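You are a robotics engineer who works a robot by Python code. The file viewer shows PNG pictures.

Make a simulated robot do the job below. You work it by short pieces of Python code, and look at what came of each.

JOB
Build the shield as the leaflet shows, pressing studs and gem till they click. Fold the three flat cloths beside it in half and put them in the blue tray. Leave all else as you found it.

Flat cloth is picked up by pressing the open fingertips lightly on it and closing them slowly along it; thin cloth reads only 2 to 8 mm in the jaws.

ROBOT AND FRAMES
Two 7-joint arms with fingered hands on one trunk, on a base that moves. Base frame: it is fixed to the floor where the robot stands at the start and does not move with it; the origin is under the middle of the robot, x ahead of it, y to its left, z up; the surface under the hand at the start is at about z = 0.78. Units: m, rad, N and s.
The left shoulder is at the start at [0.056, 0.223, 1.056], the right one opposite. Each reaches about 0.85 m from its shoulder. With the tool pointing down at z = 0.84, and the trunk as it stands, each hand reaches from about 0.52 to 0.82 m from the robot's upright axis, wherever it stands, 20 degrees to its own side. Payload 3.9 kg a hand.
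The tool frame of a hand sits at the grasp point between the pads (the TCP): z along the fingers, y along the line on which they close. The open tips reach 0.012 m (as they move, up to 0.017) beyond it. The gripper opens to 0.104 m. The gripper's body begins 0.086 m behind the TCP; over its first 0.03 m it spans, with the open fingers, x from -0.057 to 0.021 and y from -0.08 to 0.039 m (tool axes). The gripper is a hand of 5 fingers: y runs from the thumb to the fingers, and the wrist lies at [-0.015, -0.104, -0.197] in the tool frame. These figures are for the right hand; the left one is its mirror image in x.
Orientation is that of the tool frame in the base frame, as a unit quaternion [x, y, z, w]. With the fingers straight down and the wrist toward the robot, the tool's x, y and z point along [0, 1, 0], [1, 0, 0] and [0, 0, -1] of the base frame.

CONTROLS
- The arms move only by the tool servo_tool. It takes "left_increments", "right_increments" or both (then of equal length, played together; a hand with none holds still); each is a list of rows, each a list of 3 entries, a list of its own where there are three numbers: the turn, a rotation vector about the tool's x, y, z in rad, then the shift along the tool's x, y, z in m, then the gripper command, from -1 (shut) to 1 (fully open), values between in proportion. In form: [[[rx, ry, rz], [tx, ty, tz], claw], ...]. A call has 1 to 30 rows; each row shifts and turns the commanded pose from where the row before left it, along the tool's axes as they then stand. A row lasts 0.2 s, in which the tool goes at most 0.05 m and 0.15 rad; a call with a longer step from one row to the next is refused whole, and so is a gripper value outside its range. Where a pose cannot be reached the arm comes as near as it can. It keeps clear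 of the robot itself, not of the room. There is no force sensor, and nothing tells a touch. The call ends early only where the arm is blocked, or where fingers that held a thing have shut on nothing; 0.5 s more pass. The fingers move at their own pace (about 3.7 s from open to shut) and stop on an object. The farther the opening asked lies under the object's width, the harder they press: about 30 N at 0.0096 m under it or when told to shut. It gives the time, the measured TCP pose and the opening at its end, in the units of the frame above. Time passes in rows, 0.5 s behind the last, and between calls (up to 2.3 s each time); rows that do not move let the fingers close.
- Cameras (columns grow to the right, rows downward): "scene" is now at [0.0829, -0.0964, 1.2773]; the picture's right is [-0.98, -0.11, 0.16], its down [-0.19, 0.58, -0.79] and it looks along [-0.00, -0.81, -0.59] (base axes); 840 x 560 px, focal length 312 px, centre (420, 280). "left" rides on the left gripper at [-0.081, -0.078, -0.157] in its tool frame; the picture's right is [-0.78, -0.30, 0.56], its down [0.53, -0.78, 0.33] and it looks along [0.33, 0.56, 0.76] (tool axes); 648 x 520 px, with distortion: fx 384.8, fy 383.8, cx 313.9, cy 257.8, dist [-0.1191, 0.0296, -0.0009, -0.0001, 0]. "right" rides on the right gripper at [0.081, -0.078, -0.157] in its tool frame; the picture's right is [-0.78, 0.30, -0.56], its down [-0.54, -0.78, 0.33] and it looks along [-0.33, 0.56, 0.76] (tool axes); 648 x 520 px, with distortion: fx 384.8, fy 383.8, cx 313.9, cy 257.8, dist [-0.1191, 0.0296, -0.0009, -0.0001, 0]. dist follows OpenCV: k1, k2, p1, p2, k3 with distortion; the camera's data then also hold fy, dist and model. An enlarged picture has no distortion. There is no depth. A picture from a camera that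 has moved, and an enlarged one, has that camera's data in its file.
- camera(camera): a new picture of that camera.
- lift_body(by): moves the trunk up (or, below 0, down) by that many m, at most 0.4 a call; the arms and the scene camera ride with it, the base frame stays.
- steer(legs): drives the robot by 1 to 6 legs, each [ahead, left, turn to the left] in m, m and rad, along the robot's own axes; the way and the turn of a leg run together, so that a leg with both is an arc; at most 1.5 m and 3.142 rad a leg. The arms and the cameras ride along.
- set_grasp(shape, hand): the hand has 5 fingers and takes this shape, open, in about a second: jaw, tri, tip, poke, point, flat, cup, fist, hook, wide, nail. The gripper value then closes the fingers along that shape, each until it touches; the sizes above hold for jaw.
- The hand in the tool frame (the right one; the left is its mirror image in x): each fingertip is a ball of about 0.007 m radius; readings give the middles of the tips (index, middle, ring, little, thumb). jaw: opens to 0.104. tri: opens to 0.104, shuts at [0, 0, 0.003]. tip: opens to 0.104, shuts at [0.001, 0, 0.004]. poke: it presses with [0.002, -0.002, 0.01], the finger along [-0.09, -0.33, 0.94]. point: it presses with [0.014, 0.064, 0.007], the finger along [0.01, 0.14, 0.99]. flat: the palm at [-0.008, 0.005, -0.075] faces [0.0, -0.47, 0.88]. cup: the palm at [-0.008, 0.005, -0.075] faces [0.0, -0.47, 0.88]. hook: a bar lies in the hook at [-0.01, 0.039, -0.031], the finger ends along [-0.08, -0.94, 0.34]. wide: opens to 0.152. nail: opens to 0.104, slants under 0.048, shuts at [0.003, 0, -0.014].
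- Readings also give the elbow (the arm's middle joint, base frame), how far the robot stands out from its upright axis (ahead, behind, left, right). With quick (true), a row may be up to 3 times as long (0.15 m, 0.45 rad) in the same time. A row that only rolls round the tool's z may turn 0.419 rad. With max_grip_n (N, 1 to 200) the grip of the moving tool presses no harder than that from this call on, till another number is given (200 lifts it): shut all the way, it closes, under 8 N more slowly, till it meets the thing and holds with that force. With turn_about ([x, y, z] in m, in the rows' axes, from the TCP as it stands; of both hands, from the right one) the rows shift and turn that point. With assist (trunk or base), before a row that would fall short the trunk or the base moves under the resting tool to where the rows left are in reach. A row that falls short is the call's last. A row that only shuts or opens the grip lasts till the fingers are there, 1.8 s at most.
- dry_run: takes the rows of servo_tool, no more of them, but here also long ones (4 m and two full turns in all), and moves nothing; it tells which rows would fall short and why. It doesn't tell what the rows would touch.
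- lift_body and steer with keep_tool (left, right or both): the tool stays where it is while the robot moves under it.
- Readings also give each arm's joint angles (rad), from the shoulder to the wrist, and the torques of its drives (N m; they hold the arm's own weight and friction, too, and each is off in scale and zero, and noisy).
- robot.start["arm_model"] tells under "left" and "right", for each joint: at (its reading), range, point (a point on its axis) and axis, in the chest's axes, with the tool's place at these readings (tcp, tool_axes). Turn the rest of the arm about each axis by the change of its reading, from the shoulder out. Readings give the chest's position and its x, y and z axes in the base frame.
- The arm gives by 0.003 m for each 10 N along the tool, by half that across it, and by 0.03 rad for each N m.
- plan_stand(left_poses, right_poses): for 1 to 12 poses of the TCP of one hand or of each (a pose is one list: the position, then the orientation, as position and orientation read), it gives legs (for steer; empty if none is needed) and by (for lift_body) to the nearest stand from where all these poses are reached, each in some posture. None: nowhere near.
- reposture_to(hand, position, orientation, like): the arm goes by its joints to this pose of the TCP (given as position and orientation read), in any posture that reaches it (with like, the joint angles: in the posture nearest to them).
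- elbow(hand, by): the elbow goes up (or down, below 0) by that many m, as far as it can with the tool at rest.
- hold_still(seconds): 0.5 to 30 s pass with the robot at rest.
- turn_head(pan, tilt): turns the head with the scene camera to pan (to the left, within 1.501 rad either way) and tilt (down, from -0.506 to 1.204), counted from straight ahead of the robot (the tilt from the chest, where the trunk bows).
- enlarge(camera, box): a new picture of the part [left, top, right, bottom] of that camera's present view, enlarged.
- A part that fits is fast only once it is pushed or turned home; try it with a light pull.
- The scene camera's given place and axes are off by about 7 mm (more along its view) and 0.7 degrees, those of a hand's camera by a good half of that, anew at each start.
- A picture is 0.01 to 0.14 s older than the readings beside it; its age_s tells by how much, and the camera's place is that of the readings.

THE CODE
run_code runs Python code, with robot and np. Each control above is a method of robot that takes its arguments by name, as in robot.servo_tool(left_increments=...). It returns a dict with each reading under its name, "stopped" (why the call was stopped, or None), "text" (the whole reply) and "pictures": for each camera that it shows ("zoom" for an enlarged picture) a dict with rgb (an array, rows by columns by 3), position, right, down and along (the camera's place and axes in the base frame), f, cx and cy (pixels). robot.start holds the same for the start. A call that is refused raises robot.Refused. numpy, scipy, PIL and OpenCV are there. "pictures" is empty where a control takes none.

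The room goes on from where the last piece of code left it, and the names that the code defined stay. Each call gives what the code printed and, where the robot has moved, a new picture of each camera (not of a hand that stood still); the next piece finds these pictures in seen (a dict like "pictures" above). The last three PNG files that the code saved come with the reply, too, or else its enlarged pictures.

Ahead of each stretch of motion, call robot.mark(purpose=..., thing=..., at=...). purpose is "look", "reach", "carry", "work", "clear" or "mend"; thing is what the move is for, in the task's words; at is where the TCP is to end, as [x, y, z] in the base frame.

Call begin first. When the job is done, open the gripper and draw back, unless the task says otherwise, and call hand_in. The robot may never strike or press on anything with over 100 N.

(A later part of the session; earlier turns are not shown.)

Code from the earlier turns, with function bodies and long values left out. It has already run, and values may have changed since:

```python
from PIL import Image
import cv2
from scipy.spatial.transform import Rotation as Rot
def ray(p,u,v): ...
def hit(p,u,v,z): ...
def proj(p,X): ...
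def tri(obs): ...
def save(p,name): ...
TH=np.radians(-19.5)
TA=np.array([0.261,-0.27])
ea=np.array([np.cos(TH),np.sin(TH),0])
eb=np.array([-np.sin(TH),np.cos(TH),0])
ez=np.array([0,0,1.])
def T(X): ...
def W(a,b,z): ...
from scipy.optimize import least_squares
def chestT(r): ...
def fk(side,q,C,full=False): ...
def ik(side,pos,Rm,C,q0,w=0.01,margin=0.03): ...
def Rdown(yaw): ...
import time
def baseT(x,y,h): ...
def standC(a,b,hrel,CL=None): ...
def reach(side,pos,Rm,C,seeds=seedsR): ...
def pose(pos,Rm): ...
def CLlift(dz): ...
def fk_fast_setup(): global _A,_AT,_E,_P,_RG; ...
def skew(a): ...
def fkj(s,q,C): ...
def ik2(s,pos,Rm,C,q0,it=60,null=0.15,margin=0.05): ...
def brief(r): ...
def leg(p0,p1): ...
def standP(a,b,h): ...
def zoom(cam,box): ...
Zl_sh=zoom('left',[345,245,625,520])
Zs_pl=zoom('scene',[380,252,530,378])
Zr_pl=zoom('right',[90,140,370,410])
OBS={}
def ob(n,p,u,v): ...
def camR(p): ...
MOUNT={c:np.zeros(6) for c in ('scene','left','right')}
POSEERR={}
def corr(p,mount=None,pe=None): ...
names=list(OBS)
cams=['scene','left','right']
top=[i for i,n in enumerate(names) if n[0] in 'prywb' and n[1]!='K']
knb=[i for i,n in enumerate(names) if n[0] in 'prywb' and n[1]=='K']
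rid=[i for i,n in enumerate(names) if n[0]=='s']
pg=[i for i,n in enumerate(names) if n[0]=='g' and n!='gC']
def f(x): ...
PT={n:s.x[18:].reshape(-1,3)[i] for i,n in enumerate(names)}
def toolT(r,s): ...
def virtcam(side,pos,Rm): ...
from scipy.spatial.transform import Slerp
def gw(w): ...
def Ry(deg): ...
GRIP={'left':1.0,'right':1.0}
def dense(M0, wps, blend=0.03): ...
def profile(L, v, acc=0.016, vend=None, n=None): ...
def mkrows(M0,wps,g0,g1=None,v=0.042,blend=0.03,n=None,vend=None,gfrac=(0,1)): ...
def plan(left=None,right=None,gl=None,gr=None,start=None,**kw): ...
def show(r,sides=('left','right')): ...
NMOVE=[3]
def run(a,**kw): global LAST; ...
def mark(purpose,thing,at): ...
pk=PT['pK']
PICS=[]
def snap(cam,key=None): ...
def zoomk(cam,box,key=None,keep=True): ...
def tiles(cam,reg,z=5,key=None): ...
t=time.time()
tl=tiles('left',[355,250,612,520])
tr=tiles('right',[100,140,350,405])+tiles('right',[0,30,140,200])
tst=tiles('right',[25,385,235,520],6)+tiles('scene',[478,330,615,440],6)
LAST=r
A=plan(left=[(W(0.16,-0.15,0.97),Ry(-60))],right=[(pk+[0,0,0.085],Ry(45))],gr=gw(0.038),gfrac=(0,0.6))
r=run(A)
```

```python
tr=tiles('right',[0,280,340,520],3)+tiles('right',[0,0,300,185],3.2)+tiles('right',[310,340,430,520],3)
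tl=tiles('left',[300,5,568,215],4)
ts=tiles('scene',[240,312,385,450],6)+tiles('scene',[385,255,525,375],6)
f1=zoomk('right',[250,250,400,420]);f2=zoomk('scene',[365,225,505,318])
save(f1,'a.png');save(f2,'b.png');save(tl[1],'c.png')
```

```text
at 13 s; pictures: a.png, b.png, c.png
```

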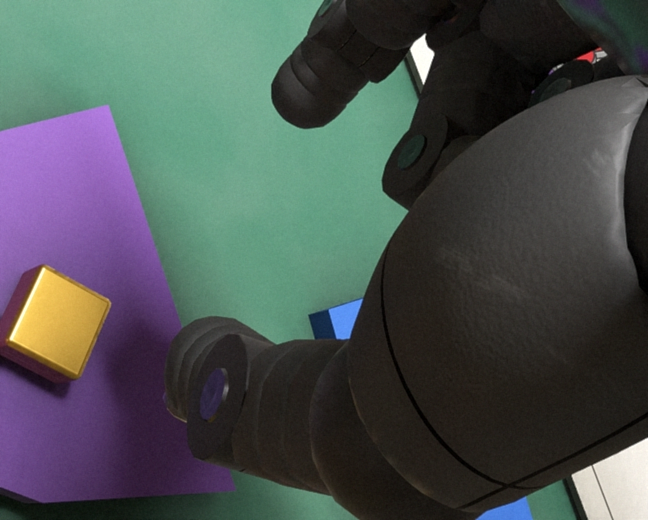

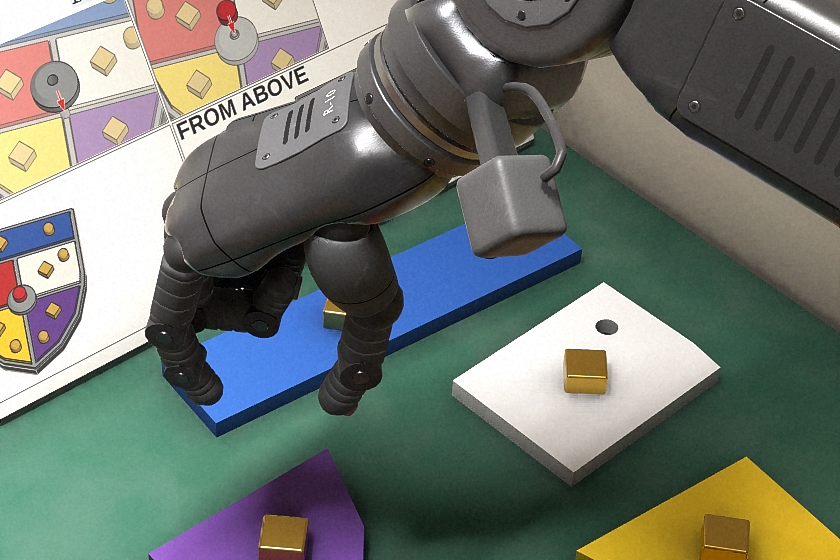

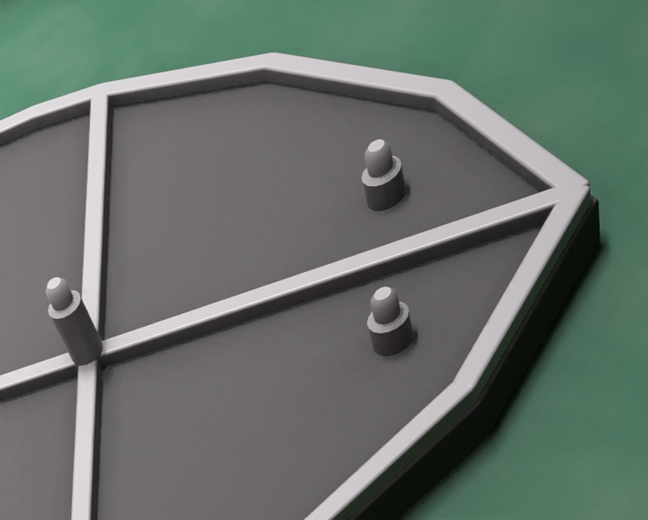

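```python
from scipy import ndimage as ndi
def Wn(A):
    A=np.asarray(A,float);return np.array([TA[0],TA[1],0])+A[...,0:1]*ea+A[...,1:2]*eb+A[...,2:3]*ez
G={}  # geometry in table frame
def bp(p,pts,z): 
    c=corr(p);return np.array([T(hit(c,u,v,z))[:2] for u,v in pts])
G['z_pl']=np.array([0.7965]);G['z_kn']=np.array([0.809]);G['z_r']=np.array([0.8061]);G['z_pg']=np.array([0.8189]);G['z_pc']=np.array([0.8375]);G['z_co']=np.array([0.811]);G['z_cc']=np.array([0.8296])
G['r_h']=np.array([0.0052]);G['r_t']=np.array([0.0016]);G['r_co']=np.array([0.0045]);G['s_kn']=np.array([0.008])
G['poly_p']=np.array([T(PT['p'+c])[:2] for c in 'ABCDE']);G['poly_y']=np.array([T(PT['y'+c])[:2] for c in 'ABCDE'])
G['poly_r']=np.r_[[T(PT['r'+c])[:2] for c in 'ABCD'],bp(Zr_pl,[(106,285)],0.7965)]
G['poly_w']=np.r_[[T(PT['w'+c])[:2] for c in 'AB'],bp(Zr_pl,[(524,280)],0.7965),[T(PT['w'+c])[:2] for c in 'DE']]
G['poly_b']=bp(Zs_pl,[(137,151),(405,26),(448,63),(178,193)],0.7965)
for c in 'pyrw':G['hole_'+c]=T(PT[c+'H'])[:2]
G['hole_b']=bp(Zs_pl,[(379.5,65.5)],0.7965)[0]
def pang(c,i,j): d=G['poly_'+c][j]-G['poly_'+c][i];return np.arctan2(d[1],d[0])+np.pi/2
for c in 'pyrwb':G['knob_'+c]=np.r_[T(PT[c+'K'])[:2],pang(c,0,1)+np.pi/4]
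G['pock_b']=bp(Zl_sh,[(99,186),(342,25),(392,82),(129,245)],0.8061)
G['pock_r']=bp(Zl_sh,[(133,253),(252,179),(322,284),(191,358),(170,326)],0.8061)
G['pock_w']=bp(Zl_sh,[(259,176),(396,91),(465,163),(490,198),(333,279)],0.8061)
G['pock_y']=bp(Zl_sh,[(195,366),(328,297),(472,511),(362,493),(260,433)],0.8061)
G['pock_p']=bp(Zl_sh,[(338,293),(494,208),(532,308),(528,424),(482,508)],0.8061)
for c in 'bwrpyc':G['peg_'+c]=T(PT['g'+c.upper()])[:2]
# curves: (name, function of G and t -> table points), sense: +1 search from polygon inside outward, -1 from outside inward
def c_poly(key,zk,i):
    return lambda G,t:np.c_[G[key][i]+(G[key][(i+1)%len(G[key])]-G[key][i])*t[:,None],np.full(len(t),G[zk][0])]
def c_circ(key,zk,rk):
    return lambda G,t:np.c_[G[key][0]+G[rk][0]*np.cos(-2*np.pi*t),G[key][1]+G[rk][0]*np.sin(-2*np.pi*t),np.full(len(t),G[zk][0])]
def c_knob(key,i):
    def f(G,t):
        an=G[key][2]-i*np.pi/2;n=np.array([np.cos(an),np.sin(an)]);tt=np.array([n[1],-n[0]]);s=G['s_kn'][0]
        return np.c_[G[key][:2]+n*s+tt*s*(2*t[:,None]-1),np.full(len(t),G['z_kn'][0])]
    return f
CURV={}
def tlin(L,step=0.003,end=0.003): n=max(3,int((L-2*end)/step));return np.linspace(end/L,1-end/L,n)
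for c in 'pyrwb':
    for pre,zk,se in (('poly_','z_pl',1),('pock_','z_r',-1)):
        V=G[pre+c]
        for i in range(len(V)): CURV[pre+c+str(i)]=(c_poly(pre+c,zk,i),tlin(np.linalg.norm(V[(i+1)%len(V)]-V[i]),0.004,0.004),se)
    CURV['hole_'+c]=(c_circ('hole_'+c,'z_pl','r_h'),np.arange(24)/24,-1)
    for i in range(4):CURV['knob_'+c+str(i)]=(c_knob('knob_'+c,i),np.linspace(0.2,0.8,5),1)
for c in 'bwrpyc':
    CURV['pegt_'+c]=(c_circ('peg_'+c,'z_pc' if c=='c' else 'z_pg','r_t'),np.arange(16)/16,1)
    CURV['pegc_'+c]=(c_circ('peg_'+c,'z_cc' if c=='c' else 'z_co','r_co'),np.arange(20)/20,1)
def draw(p,names=None,G_=None,xf=None,scale=1,pts=None):
    im=cv2.resize(p['rgb'],None,fx=scale,fy=scale,interpolation=cv2.INTER_CUBIC).copy();c=corr(p)
    for n in (names if names is not None else CURV):
        fn,t,se=CURV[n];X=fn(G_ or G,np.linspace(0,1,25));X=Wn(X) if xf is None else xf(n,X)
        if ((X-c['position'])@c['along']).min()<0.02:continue
        uv=(proj(c,X)+0.5)*scale-0.5
        if np.abs(uv).max()<1e5:cv2.polylines(im,[np.round(uv*16).astype(np.int32)],False,(0,255,255),1,cv2.LINE_AA,4)
    if pts is not None:
        for u,v in pts: cv2.circle(im,(int((u+.5)*scale-.5),int((v+.5)*scale-.5)),1,(255,0,0),-1)
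    return im
def mosaic(ims,name,cols=3,w=648,h=520):
    ims=[cv2.resize(i,(w,h)) if i.shape[:2]!=(h,w) else i for i in ims]
    while len(ims)%cols:ims.append(np.zeros_like(ims[0]))
    Image.fromarray(np.vstack([np.hstack(ims[i:i+cols]) for i in range(0,len(ims),cols)])).save(name)
print([(i,p['key']) for i,p in enumerate(PICS)])
mosaic([draw(PICS[i]) for i in (1,4,7,10,36,37)],'a.png')
mosaic([draw(PICS[i]) for i in (40,41,45,46,47,48)],'b.png')
```

```text
[(0, 'left3'), (1, 'left3'), (2, 'left3'), (3, 'left3'), (4, 'left3'), (5, 'left3'), (6, 'left3'), (7, 'left3'), (8, 'left3'), (9, 'right3'), (10, 'right3'), (11, 'right3'), (12, 'right3'), (13, 'right3'), (14, 'right3'), (15, 'right3'), (16, 'right3'), (17, 'right3'), (18, 'right3'), (19, 'right3'), (20, 'right3'), (21, 'right3'), (22, 'scene3'), (23, 'scene3'), (24, 'scene3'), (25, 'scene3'), (26, 'scene3'), (27, 'scene3'), (28, 'right3'), (29, 'right3'), (30, 'right3'), (31, 'right3'), (32, 'right3'), (33, 'right3'), (34, 'scene3'), (35, 'scene3'), (36, 'right4'), (37, 'right4'), (38, 'right4'), (39, 'right4'), (40, 'right4'), (41, 'right4'), (42, 'right4'), (43, 'right4'), (44, 'right4'), (45, 'right4'), (46, 'left4'), (47, 'left4'), (48, 'left4'), (49, 'left4'), (50, 'scene4'), (51, 'scene4'), (52, 'scene4'), (53, 'scene4'), (54, 'scene4'), (55, 'scene4'), (56, 'right4'), (57, 'scene4')]
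at 13 s; pictures: a.png, b.png
```

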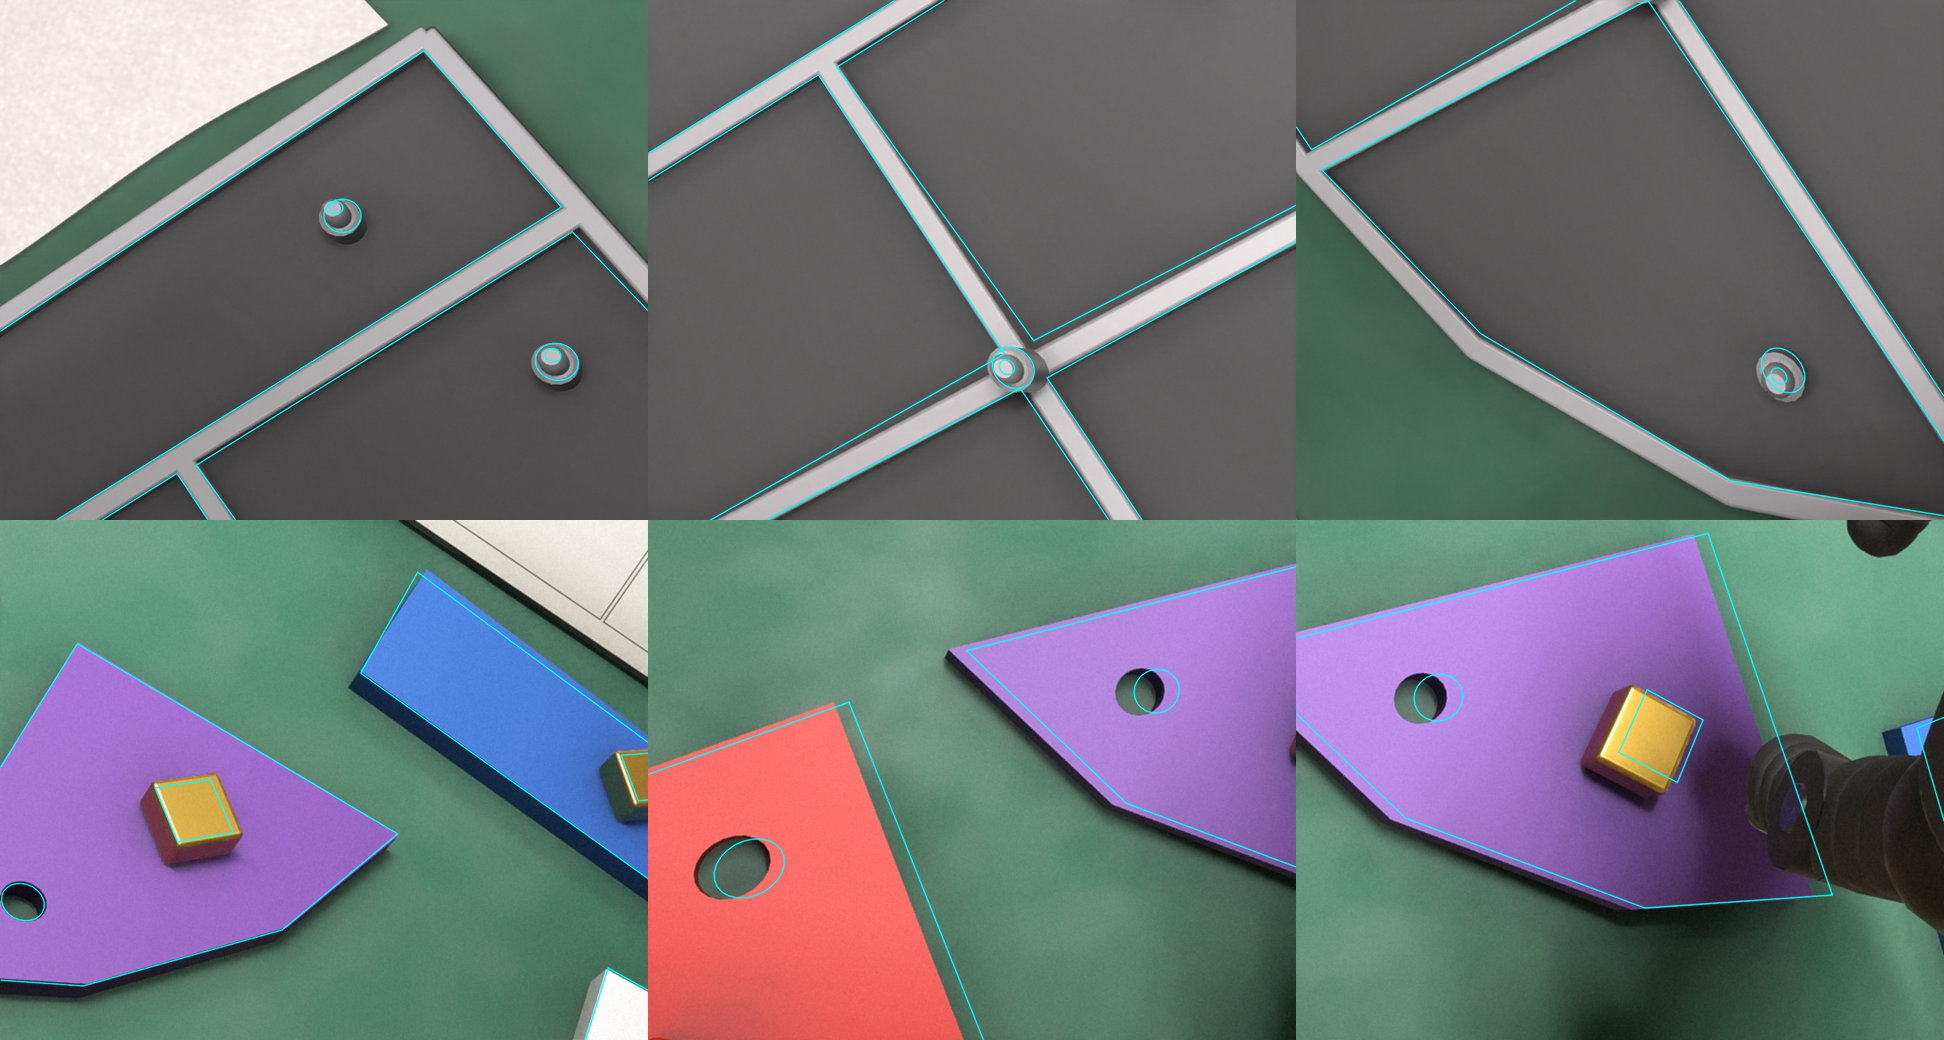

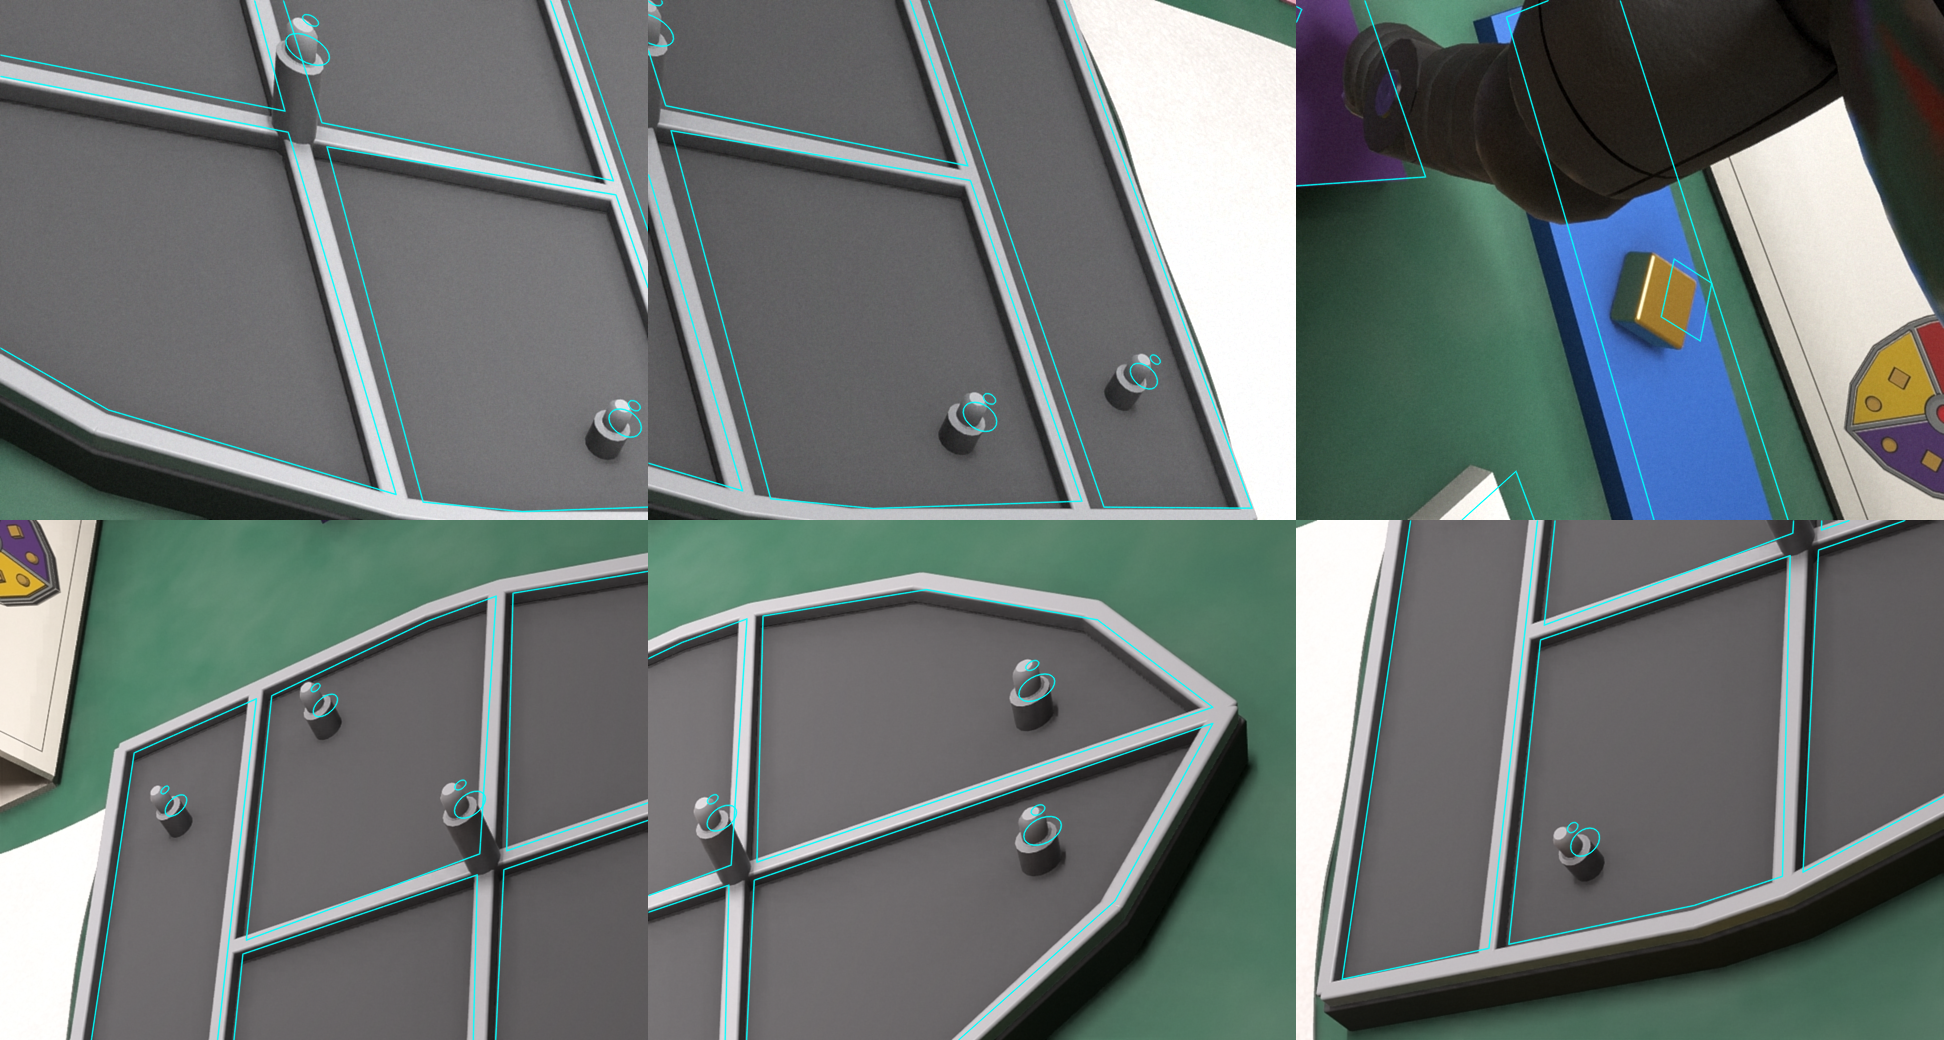

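```python
for n,i,u,v in [('pE',36,301,130),('pD',36,463,284),('pH',36,492,171),('rA',36,185,182),('rH',36,84,347),('pA',37,397,15),('pC',37,337,388),('pH',37,124,178),('pK',37,354,217),
 ('gB',1,334,208),('gW',1,551,356),('gC',4,355,368),('gY',7,480,386),('gC',40,301,23),('gW',40,621,405),('gW',41,327,398),('gB',41,493,359),('bK',45,372,296),
 ('gB',46,156,270),('gW',46,306,166),('gC',46,449,268),('gC',47,54,283),('gP',47,378,145),('gY',47,384,292),('gR',48,264,313)]: ob(n,PICS[i],u,v)
keys=['scene3','left3','right3','left4','right4']
PS={'scene':(0.005,0.009),'left':(0.0025,0.005),'right':(0.0025,0.005)};PE=(0.0005,0.0015)
def f(x):
    M={c:x[6*i:6*i+6] for i,c in enumerate(cams)};E={k:x[18+6*i:24+6*i] for i,k in enumerate(keys)};X=x[18+6*len(keys):].reshape(-1,3);r=[];cache={}
    for i,n in enumerate(names):
        for p,u,v in OBS[n]:
            if id(p) not in cache: cache[id(p)]=corr(p,M[p['cam']],E[p['key']])
            r+=list((proj(cache[id(p)],X[i])[0]-(u,v))/1.5)
    for c in cams: r+=list(M[c][:3]/PS[c][0])+list(M[c][3:]/PS[c][1])
    for k in keys: r+=list(E[k][:3]/PE[0])+list(E[k][3:]/PE[1])
    for g in (top,knb,rid,pg): r+=list((X[g,2]-X[g,2].mean())/0.0002)
    return np.array(r)
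s=least_squares(f,np.r_[np.concatenate([MOUNT[c] for c in cams]),np.zeros(6*len(keys)),np.array([PT[n] for n in names]).ravel()],x_scale=0.001)
for i,c in enumerate(cams): MOUNT[c]=s.x[6*i:6*i+6];print(c,MOUNT[c][:3]*1000,np.degrees(MOUNT[c][3:]))
for i,k in enumerate(keys): POSEERR[k]=s.x[18+6*i:24+6*i];print(k,POSEERR[k][:3]*1000,np.degrees(POSEERR[k][3:]))
PT={n:s.x[18+6*len(keys):].reshape(-1,3)[i] for i,n in enumerate(names)}
for n in names: print(n,T(PT[n]),[tuple(np.round(proj(corr(p),PT[n])[0]-(u,v),1).tolist()) for p,u,v in OBS[n]])
```

```text
scene [-0.7953 -1.8581 -2.0575] [0.3427 0.0817 0.2212]
left [ 1.5891 -1.5616  0.0116] [-0.1659  0.1592  0.4653]
right [1.2023 2.3126 0.283 ] [-0.0477 -0.0756 -0.0793]
scene3 [0.0059 0.006  0.0276] [-0.0066 -0.0074 -0.0058]
left3 [0.034  0.0928 0.1772] [ 0.0344 -0.0154 -0.0067]
right3 [-0.0107  0.1869 -0.0656] [ 0.0667 -0.0023  0.016 ]
left4 [-0.1708 -0.0692 -0.1927] [ 0.029   0.0268 -0.0215]
right4 [ 0.1417 -0.2165  0.0534] [-0.0489 -0.0409 -0.0106]
pA [ 0.2412 -0.6642  0.7936] [(0.8, -0.1), (0.1, 0.3), (0.2, -0.5)]
pB [ 0.2419 -0.7644  0.7937] [(-1.3, 0.2), (0.7, 1.5)]
pC [ 0.194  -0.7469  0.7936] [(0.4, -0.9), (1.1, -1.7), (-0.8, -0.1)]
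pD [ 0.149  -0.7079  0.7936] [(0.3, 0.1), (0.5, 0.1), (-0.0, -0.3)]
pE [ 0.1257 -0.6637  0.7937] [(0.4, 0.9), (-0.4, -0.3), (0.3, 0.2)]
pH [ 0.1618 -0.685   0.7937] [(0.3, 0.4), (-0.5, 0.8), (-0.0, 0.2), (0.4, -0.3)]
pK [ 0.2057 -0.711   0.8055] [(-0.1, -0.6), (1.0, -0.4), (-0.5, -0.1)]
rA [ 0.1034 -0.6683  0.7936] [(0.1, -0.4), (-0.5, 0.2), (0.0, -0.0)]
rB [ 0.1158 -0.7748  0.7936] [(-0.7, -0.7), (-0.3, 1.2)]
rC [ 0.0364 -0.7827  0.7936] [(-0.1, -0.5), (-0.4, 0.3)]
rD [ 0.0253 -0.6805  0.7936] [(-0.3, -0.7), (-0.4, 0.6)]
rH [ 0.0826 -0.6942  0.7937] [(-0.5, 0.4), (-0.1, 0.7), (0.2, 0.1)]
rK [ 0.0689 -0.7318  0.8055] [(0.1, 0.2), (0.1, -0.2)]
yA [ 0.1247 -0.8106  0.7936] [(-0.3, -1.1), (-0.9, 0.9)]
yB [ 0.1163 -0.9121  0.7936] [(-0.3, -0.2), (-0.1, 0.4)]
yC [ 0.0004 -0.9009  0.7936] [(0.5, -0.4), (-0.6, -0.3)]
yD [ 0.0282 -0.8584  0.7936] [(1.3, 0.9), (0.2, -1.8)]
yE [ 0.0769 -0.8237  0.7936] [(0.2, 0.6), (0.5, -0.5)]
yH [ 0.0388 -0.8832  0.7936] [(-0.1, -0.0), (0.0, 0.1)]
yK [ 0.0848 -0.8602  0.8055] [(-0.1, 0.6), (0.6, -0.2)]
wA [ 0.2391 -0.84    0.7936] [(-0.1, -0.0), (-0.0, 0.2)]
wB [ 0.2432 -0.9466  0.7936] [(-0.2, -0.3), (-0.2, 0.4)]
wD [ 0.1629 -0.9467  0.7936] [(0.4, -0.5), (-0.6, -0.2)]
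wE [ 0.1592 -0.8424  0.7937] [(-0.9, 1.3), (1.6, 0.4)]
wH [ 0.2183 -0.9244  0.7936] [(-0.3, 0.0), (0.2, 0.3)]
wK [ 0.198  -0.888   0.8055] [(0.2, -0.2), (-0.2, -0.1)]
bA [ 0.335  -0.738   0.7936] [(0.5, -2.4), (-2.6, 0.7)]
bD [ 0.2857 -0.7345  0.7936] [(0.3, 0.5), (0.4, -0.7)]
bK [ 0.3035 -0.8268  0.8055] [(-0.8, 1.9), (-0.2, -0.1), (0.7, 0.4)]
gB [ 0.2811 -0.5162  0.8162] [(-0.1, 0.2), (-0.5, -2.3), (-1.4, 0.6), (0.3, 0.5), (0.8, -0.0), (0.1, -0.4)]
gW [ 0.2235 -0.5335  0.8163] [(-0.4, -0.6), (-0.4, -0.6), (-1.3, 0.7), (0.5, 0.0), (-0.1, 0.2), (0.6, 0.3), (0.4, 0.7)]
gR [ 0.225  -0.3578  0.8162] [(0.1, -1.3), (-3.2, 0.7), (0.8, -0.7)]
gC [ 0.1643 -0.445   0.8343] [(-0.2, -0.8), (-1.3, 0.2), (0.1, -0.7), (-1.0, 0.2), (0.1, 0.4), (-0.1, -0.5)]
gP [ 0.08   -0.4704  0.8162] [(0.3, -0.7), (0.1, 2.4), (-1.0, -0.1)]
gY [ 0.0802 -0.4183  0.8163] [(-0.2, 0.8), (-1.1, 3.6), (0.8, -2.2), (0.4, 0.3)]
sTR [ 0.3073 -0.5595  0.8037] [(0.9, -1.6), (0.4, 0.0), (-1.2, -0.6)]
sTL [ 0.3082 -0.3329  0.8037] [(0.1, -1.1), (-0.5, 1.4)]
sT1 [ 0.2513 -0.4468  0.8038] [(-0.3, 4.1), (0.3, 0.5), (2.5, -1.3)]
sR1 [ 0.2542 -0.559   0.8037] [(0.2, 0.6), (1.1, 0.1), (0.3, -1.4)]
sR2 [ 0.1665 -0.5552  0.8038] [(-0.4, 1.4), (-0.3, -0.2), (0.7, 0.4)]
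at 13 s; pictures: none, as the robot has not moved
```

```python
G['z_pl'][0]=0.7936;G['z_kn'][0]=0.8055;G['z_r'][0]=0.8037;G['z_pg'][0]=0.8162;G['z_pc'][0]=0.8343;G['z_co'][0]=0.8085;G['z_cc'][0]=0.8266;G['r_co'][0]=0.005;G['r_h'][0]=0.0056;G['s_kn'][0]=0.009;G['r_t'][0]=0.0019
G['poly_p']=np.array([T(PT['p'+c])[:2] for c in 'ABCDE']);G['poly_y']=np.array([T(PT['y'+c])[:2] for c in 'ABCDE'])
G['poly_r']=np.r_[[T(PT['r'+c])[:2] for c in 'ABCD'],bp(Zr_pl,[(106,285)],0.7936)]
G['poly_w']=np.r_[[T(PT['w'+c])[:2] for c in 'AB'],bp(Zr_pl,[(524,280)],0.7936),[T(PT['w'+c])[:2] for c in 'DE']]
G['poly_b']=bp(Zs_pl,[(137,151),(405,26),(448,63),(178,193)],0.7936)
for c in 'pyrw':G['hole_'+c]=T(PT[c+'H'])[:2]
G['hole_b']=bp(Zs_pl,[(379.5,65.5)],0.7936)[0]
for c in 'pyrwb':G['knob_'+c]=np.r_[T(PT[c+'K'])[:2],pang(c,0,1)+np.pi/4]
G['pock_b']=bp(Zl_sh,[(99,186),(342,25),(392,82),(129,245)],0.8037)
G['pock_r']=bp(Zl_sh,[(133,253),(252,179),(323,286),(191,358),(170,326)],0.8037)
G['pock_w']=bp(Zl_sh,[(259,176),(396,91),(465,163),(490,198),(331,282)],0.8037)
G['pock_y']=bp(Zl_sh,[(195,366),(328,297),(472,511),(362,493),(260,433)],0.8037)
G['pock_p']=bp(Zl_sh,[(338,293),(494,208),(532,308),(528,424),(482,508)],0.8037)
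for c in 'bwrpyc':G['peg_'+c]=T(PT['g'+c.upper()])[:2]
def inside_ok(n,col):
    r,g,b=col;s=r+g+b+1e-6
    k=n.split('_')[0];c=n.split('_')[1][0]
    if k in('poly','hole'):
        return {'p':b>g*1.25 and r>g*1.1,'y':r>b*1.5 and g>b*1.3 and r>g*0.95,'r':r>g*1.6 and r>b*1.6,'w':min(col)>0.7*max(col) and s>300,'b':b>r*1.5 and b>g*1.2}[c] and s>90
    if k=='knob': return r>b*1.1 and s>120
    return min(col)>0.8*max(col) and s>270
def findedges(p,names,rng_mm=1.5,xf=None,G_=None,minpx=3,c=None):
    c=c or corr(p);im=p.setdefault('_f',ndi.gaussian_filter(p['rgb'].astype(np.float32),(0.8,0.8,0)));H,Wd=im.shape[:2];out=[]
    for n in names:
        fn,t,se=CURV[n];g=G_ or G
        tf=(lambda X:Wn(X)) if xf is None else (lambda X:xf(n,X))
        X=tf(fn(g,t));dep=(X-c['position'])@c['along']
        if dep.min()<0.02:continue
        uv=proj(c,X);ok=(uv[:,0]>12)&(uv[:,0]<Wd-12)&(uv[:,1]>12)&(uv[:,1]<H-12)
        if not ok.any():continue
        tg_=proj(c,tf(fn(g,t+1e-3)))-uv;tg_/=np.linalg.norm(tg_,axis=1)[:,None]
        nr=np.c_[tg_[:,1],-tg_[:,0]]*se   # curves run clockwise seen from above -> outward normal
        for i in np.where(ok)[0]:
            rg=max(minpx,rng_mm*1e-3*c['f']/dep[i]*(0.5 if n.startswith('peg') else 1));ss=np.arange(-rg-2,rg+2.01,0.5)
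            pp=uv[i]+ss[:,None]*nr[i];pr=0
            ws=(-2,-1,0,1,2) if n[:4] in('poly','pock','knob') else (0,)
            if pp.min()<2 or pp[:,0].max()>Wd-3 or pp[:,1].max()>H-3:continue
            for w in ws:
                q=pp+w*tg_[i];pr=pr+np.stack([ndi.map_coordinates(im[...,k],[q[:,1],q[:,0]],order=1,mode='nearest') for k in range(3)],1)/len(ws)
            gr=np.linalg.norm(np.gradient(pr,axis=0),axis=1)*2
            thr=max(9,0.4*gr.max())
            cand=[j for j in range(4,len(ss)-4) if gr[j]>=thr and gr[j]>=gr[j-1] and gr[j]>gr[j+1] and inside_ok(n,pr[max(j-5,0)])]
            if not cand:continue
            j=cand[0] if not n.startswith(('peg','knob')) else min(cand,key=lambda j:abs(ss[j]))
            a,b,d=gr[j-1:j+2];off=0.5*(a-d)/(a-2*b+d) if abs(a-2*b+d)>1e-6 else 0
            out.append((n,t[i],uv[i]+(ss[j]+off*0.5)*nr[i],nr[i]))
    return out
def area(V): return 0.5*np.sum(V[:,0]*np.roll(V[:,1],-1)-V[:,1]*np.roll(V[:,0],-1))
print({k:np.sign(area(v)) for k,v in G.items() if k[:4] in('poly','pock')})
E=findedges(PICS[37],list(CURV));E2=findedges(PICS[47],list(CURV));E3=findedges(PICS[4],list(CURV))
mosaic([draw(PICS[37],pts=[e[2] for e in E]),draw(PICS[47],pts=[e[2] for e in E2]),draw(PICS[4],pts=[e[2] for e in E3])],'a.png')
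```

```text
{'poly_p': np.float64(-1.0), 'poly_y': np.float64(-1.0), 'poly_r': np.float64(-1.0), 'poly_w': np.float64(-1.0), 'poly_b': np.float64(-1.0), 'pock_b': np.float64(-1.0), 'pock_r': np.float64(-1.0), 'pock_w': np.float64(-1.0), 'pock_y': np.float64(-1.0), 'pock_p': np.float64(-1.0)}
at 13 s; pictures: a.png
```

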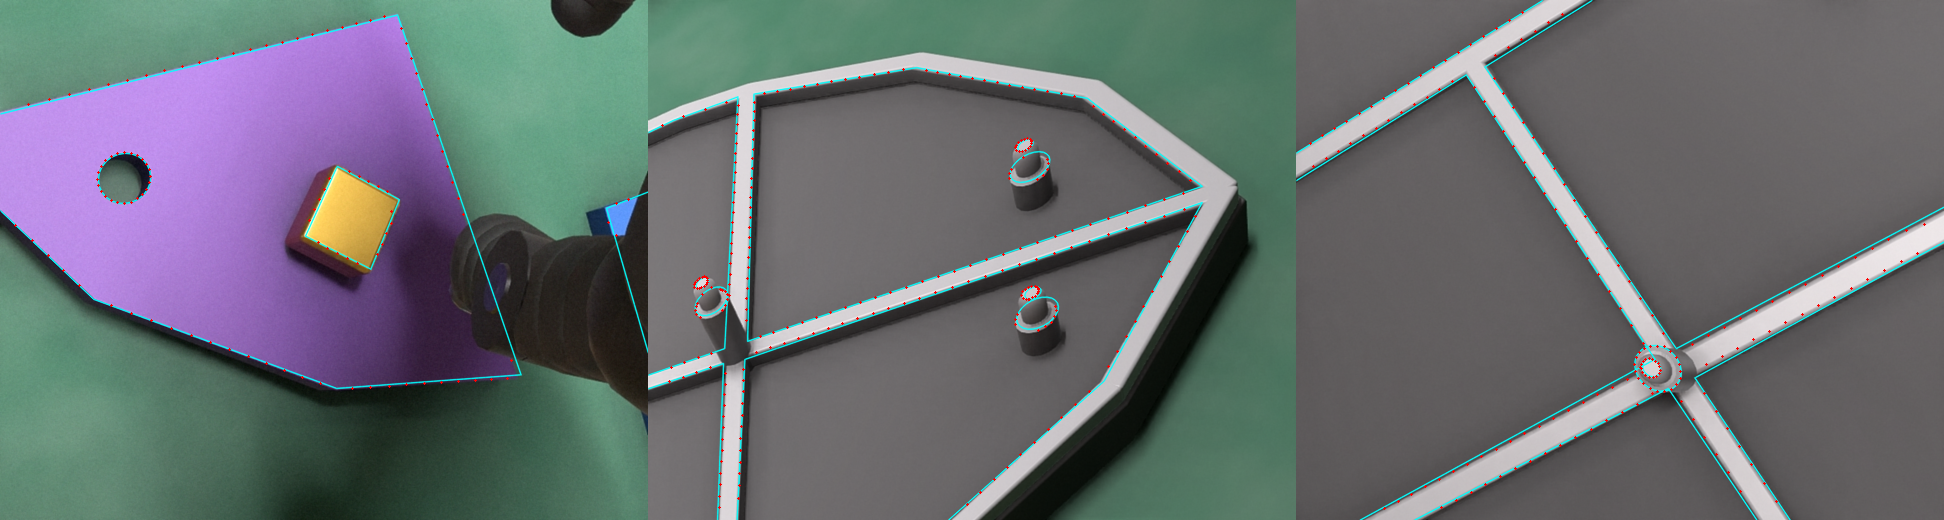

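```python
def gather(pics,namesf,rng):
    D=[]
    for p in pics:
        for n,t,uv,nr in findedges(p,namesf(p),rng):
            D.append((p['key'],n,t,(uv[0]-p['cx'])/p['f'],(uv[1]-p['cy'])/p['f'],nr[0],nr[1],p['f']))
    return D
KEYPIC={}
def edgeBA(D,pics,freeG,freeMount=('scene','left','right'),extra=None,verbose=True,pe=None):
    for p in pics: KEYPIC.setdefault(p['key'],p)
    ks=sorted({d[0] for d in D});cn=sorted({d[1] for d in D})
    ki=np.array([ks.index(d[0]) for d in D]);ci=np.array([cn.index(d[1]) for d in D]);Aa=np.array([d[2:] for d in D])
    cidx=[np.where(ci==i)[0] for i in range(len(cn))];kidx=[np.where(ki==i)[0] for i in range(len(ks))]
    wt=np.array([0.4 if d[1][:4] in('knob','pegc') else (0.6 if d[1][:4]=='pock' else 1) for d in D])
    sizes=[G[k].size for k in freeG];x0=np.concatenate([MOUNT[c] for c in freeMount]+[POSEERR.get(k,np.zeros(6)) for k in ks]+[G[k].ravel() for k in freeG]);nm=6*len(freeMount);nk=6*len(ks)
    def unpack(x):
        M=dict(MOUNT);M.update({c:x[6*i:6*i+6] for i,c in enumerate(freeMount)});E={k:x[nm+6*i:nm+6*i+6] for i,k in enumerate(ks)};g=dict(G);o=nm+nk
        for k,sz in zip(freeG,sizes):g[k]=x[o:o+sz].reshape(G[k].shape);o+=sz
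        return M,E,g
    def res(x):
        M,E,g=unpack(x);X=np.zeros((len(D),3))
        for n,ix in zip(cn,cidx):X[ix]=CURV[n][0](g,Aa[ix,0])
        X=Wn(X);r=np.zeros(len(D))
        for k,ix in zip(ks,kidx):
            c=corr(KEYPIC[k],M[KEYPIC[k]['cam']],E[k]);Y=X[ix]-c['position'];z=Y@c['along']
            r[ix]=((Y@c['right']/z-Aa[ix,1])*Aa[ix,3]+(Y@c['down']/z-Aa[ix,2])*Aa[ix,4])*Aa[ix,5]
        return r
    def pri(x):
        M,E,g=unpack(x);pe_=pe or PE
        o=[np.r_[M[c][:3]/PS[c][0],M[c][3:]/PS[c][1]] for c in freeMount]+[np.r_[E[k][:3]/pe_[0],E[k][3:]/pe_[1]] for k in ks]+[(x[nm+nk:]-x0[nm+nk:])/0.02]
        if extra:o.append(extra(M,E,g))
        return np.concatenate(o)
    x=x0.copy()
    for it in range(5):
        r=res(x);w=wt/np.sqrt(1+(r/1.0)**2)/2.0
        F=lambda x:np.r_[res(x)*w,pri(x)];F0=F(x)
        J=np.stack([(F(x+1e-6*np.eye(len(x))[i])-F0)/1e-6 for i in range(len(x))],1)
        H=J.T@J;x=x-np.linalg.solve(H,J.T@F0)
    M,E,g=unpack(x);MOUNT.update(M);POSEERR.update(E);G.update(g);r=res(x);sd=np.sqrt(np.diag(np.linalg.inv(H)))
    if verbose:
        for i,c in enumerate(freeMount):print(c,MOUNT[c][:3]*1000,np.degrees(MOUNT[c][3:]),'sd',sd[6*i:6*i+3]*1000)
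        for k,ix in zip(ks,kidx):print(k,len(ix),'med %.2f'%np.median(abs(r[ix])),(E[k][:3]*1000).round(2),np.degrees(E[k][3:]).round(3))
    return r
use=[p for p in PICS if p['key']!='scene4']
t=time.time()
for rng in (1.8,0.9):
    D=gather(use,lambda p:list(CURV),rng);r=edgeBA(D,use,list(G),verbose=rng<1)
print(time.time()-t)
for k,v in G.items():print(k,(v*1000).round(1).tolist() if k[:4]!='knob' else (v[:2]*1000).round(1).tolist()+[np.degrees(v[2]).round(2)])
```

```text
scene [-1.2475 -2.2896  0.0788] [0.277  0.1167 0.252 ] sd [1.3473 1.4958 1.5487]
left [ 0.8719 -1.7809  0.3426] [-0.12    0.2372  0.4842] sd [1.1981 1.0056 1.395 ]
right [2.7642 3.4149 0.8415] [ 0.1084 -0.2658 -0.09  ] sd [1.2084 1.0771 1.4035]
left3 1283 med 0.11 [ 0.1  -0.02 -0.01] [ 0.012  0.012 -0.012]
left4 1008 med 0.09 [-0.09  0.03  0.  ] [ 0.019 -0.001 -0.022]
right3 1740 med 0.09 [-0.21  0.03 -0.23] [ 0.097  0.009 -0.042]
right4 1528 med 0.10 [ 0.18 -0.03  0.22] [-0.044 -0.065  0.061]
scene3 2955 med 0.08 [ 0.02 -0.01  0.02] [-0.005 -0.006 -0.007]
6.652355432510376
z_pl [792.7]
z_kn [804.1]
z_r [804.0]
z_pg [816.9]
z_pc [834.9]
z_co [807.9]
z_cc [825.9]
r_h [5.7]
r_t [2.0]
r_co [5.0]
s_kn [9.4]
poly_p [[242.5, -663.8], [242.2, -765.0], [195.1, -747.5], [150.3, -708.4], [126.3, -663.6]]
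poly_y [[125.7, -811.1], [116.6, -912.0], [0.7, -901.5], [28.9, -859.0], [77.0, -824.2]]
poly_r [[104.2, -668.6], [116.0, -775.2], [37.3, -783.9], [25.9, -680.6], [45.3, -675.1]]
poly_w [[238.7, -839.6], [243.2, -946.8], [185.0, -949.3], [163.9, -946.9], [159.5, -842.9]]
poly_b [[337.2, -738.4], [318.4, -960.9], [268.3, -956.7], [287.2, -734.1]]
hole_p [162.8, -685.2]
hole_y [39.2, -883.3]
hole_r [83.4, -694.7]
hole_w [218.6, -924.2]
hole_b [296.8, -917.4]
knob_p [207.2, -711.2, np.float64(45.35)]
knob_y [86.0, -861.1, np.float64(40.34)]
knob_r [69.4, -731.7, np.float64(51.56)]
knob_w [199.0, -889.2, np.float64(47.21)]
knob_b [304.9, -827.5, np.float64(40.81)]
pock_b [[309.7, -333.5], [307.8, -559.7], [254.6, -559.2], [256.5, -333.0]]
pock_r [[250.8, -332.9], [249.8, -443.2], [167.6, -442.5], [168.6, -335.8], [190.2, -332.4]]
pock_w [[249.7, -449.0], [248.8, -559.2], [187.9, -558.6], [166.6, -554.9], [167.5, -448.1]]
pock_y [[162.8, -337.4], [161.9, -442.4], [41.6, -441.3], [67.5, -394.2], [113.1, -355.3]]
pock_p [[161.9, -448.1], [160.8, -553.1], [111.3, -534.2], [66.6, -494.6], [41.6, -447.0]]
peg_b [281.6, -516.3]
peg_w [223.9, -533.8]
peg_r [225.5, -357.8]
peg_p [80.5, -470.5]
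peg_y [81.0, -418.5]
peg_c [164.7, -445.3]
at 13 s; pictures: none, as the robot has not moved
```

```python
def R2(a): return np.array([[np.cos(a),-np.sin(a)],[np.sin(a),np.cos(a)]])
def gaps(V,Q):
    # for each pocket edge: least distance of the plate's corners inside it, at both ends
    o=[]
    for i in range(len(Q)):
        d=Q[(i+1)%len(Q)]-Q[i];d/=np.linalg.norm(d);n=np.array([d[1],-d[0]])
        j=np.argmin(np.linalg.norm(V-Q[i],axis=1));k=np.argmin(np.linalg.norm(V-Q[(i+1)%len(Q)],axis=1))
        o+=[(V[j]-Q[i])@n,(V[k]-Q[i])@n]
    return np.array(o)
TGT={}
for c in 'pyrwb':
    V=G['poly_'+c];Q=G['pock_'+c];k=G['knob_'+c][:2]
    a0=-pang(c,0,1);tr_=lambda x,V:(V-k)@R2(x[2]).T+x[:2]
    x0=np.r_[G['peg_'+c]-R2(a0)@(G['hole_'+c]-k),a0,0.001]
    s=least_squares(lambda x:np.r_[gaps(tr_(x,V),Q)-x[3],3*(tr_(x,G['hole_'+c])-G['peg_'+c])],x0,x_scale=0.001)
    TGT[c]=s.x[:3];print(c,'knob ->',s.x[:2],'turn %.2f'%np.degrees(s.x[2]),'gap',(gaps(tr_(s.x,V),Q)*1000).round(2),'hole-peg',(tr_(s.x,G['hole_'+c])-G['peg_'+c])*1000)
M=toolT(LAST,'right');tips=np.array(LAST['right_fingertips']);tw=tips@M[:3,:3].T+M[:3,3]
def balls(p,Xs,rad=0.007,im=None):
    c=corr(p);im=p['rgb'].copy() if im is None else im
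    for X in Xs:
        d=X-c['position'];d/=np.linalg.norm(d);u=np.cross(d,[0.3,0.5,0.8]);u/=np.linalg.norm(u);v=np.cross(d,u);an=np.linspace(0,2*np.pi,40)[:,None]
        uv=proj(c,X+rad*(u*np.cos(an)+v*np.sin(an)));cv2.polylines(im,[np.round(uv*16).astype(np.int32)],True,(0,255,0),1,cv2.LINE_AA,4)
    return im
POSEERR['scene4']=np.zeros(6)
save({'rgb':balls(f1,tw[[0,4]])},'a.png');save({'rgb':balls(f2,tw[[0,4]],im=draw(f2))},'b.png')
```

```text
p knob -> [ 0.1248 -0.4967] turn -0.42 gap [1.52 1.47 1.53 1.5  1.58 1.58 1.58 1.54 1.54 1.6 ] hole-peg [-0.0161  0.0045]
y knob -> [ 0.1258 -0.3926] turn 4.68 gap [1.44 1.44 1.54 1.56 1.47 1.47 1.47 1.47 1.45 1.49] hole-peg [-0.0048 -0.0196]
r knob -> [ 0.2072 -0.393 ] turn -6.85 gap [1.55 1.5  1.5  1.53 1.51 1.47 1.5  1.49 1.54 1.54] hole-peg [0.0076 0.0008]
w knob -> [ 0.2061 -0.4979] turn -2.89 gap [1.43 1.42 1.49 1.45 1.61 1.35 1.43 1.49 1.47 1.34] hole-peg [-0.0093 -0.0219]
b knob -> [ 0.2827 -0.4261] turn 4.35 gap [1.45 1.42 1.5  1.49 1.53 1.48 1.4  1.38] hole-peg [-0.0156 -0.0227]
at 13 s; pictures: a.png, b.png
```

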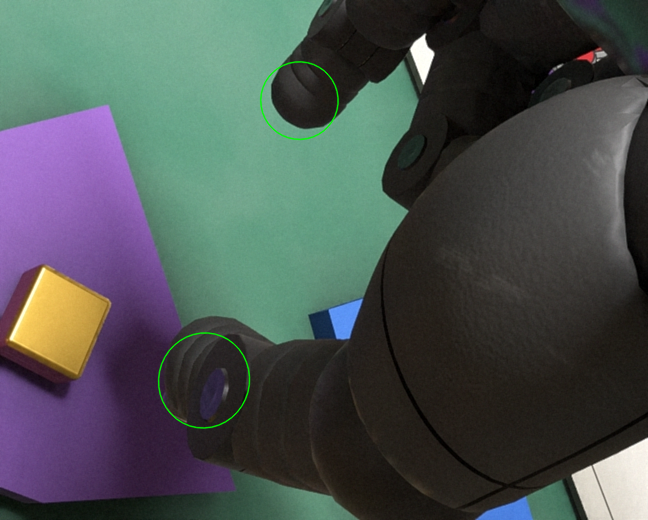

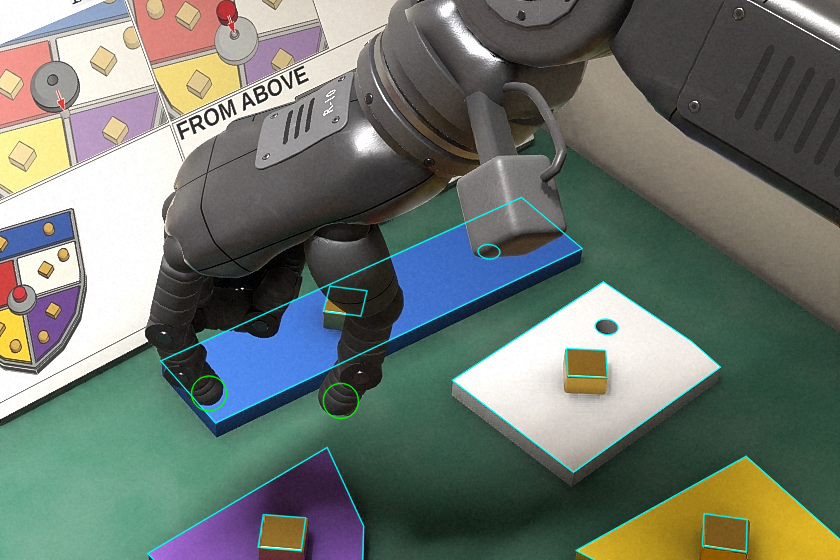

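```python
k=G['knob_p'];tp=W(k[0],k[1],0.8045)
mark('reach','purple plate',tp)
r=run(plan(right=[(W(k[0],k[1],0.84),Ry(np.degrees(k[2]))),(tp,Ry(np.degrees(k[2])))],v=0.03,vend=0.005,blend=0.015))
print(r['right_fingertips'])
M=toolT(r,'right');tw=np.array(r['right_fingertips'])@M[:3,:3].T+M[:3,3]
def zat(cam,X,z=4,keep=False,key=None,p=None):
    p=p or snap(cam);uv=proj(corr(p),X)[0];Wd,Hd=(840,560) if cam=='scene' else (648,520)
    return zoomk(cam,[uv[0]-Wd/z/2,uv[1]-Hd/z/2,uv[0]+Wd/z/2,uv[1]+Hd/z/2],key,keep)
a=zat('right',tp,3,True);b=zat('scene',tp,6)
save({'rgb':balls(a,tw[[0,4]],im=draw(a))},'a.png');save(b,'b.png')
```

```text
t 14.5 stopped None
right T [ 0.2067 -0.7109  0.8047] yaw 45.39 z [0. 0.] w 0.0372 q [0.649, 0.826, -0.656, 1.23, 1.47, -1.031, -0.881] tau [14.55, 8.28, 5.04, 3.63, 0.38, 0.47, 0.01] elb [-0.1575 -0.7984  1.039 ]
[[0.0001, 0.0259, 0.0034], [-0.009, -0.0042, -0.0472], [-0.0258, -0.0068, -0.0548], [-0.0357, -0.0077, -0.0618], [-0.0003, -0.0273, 0.0022]]
at 15 s; pictures: scene, right, a.png, b.png
```

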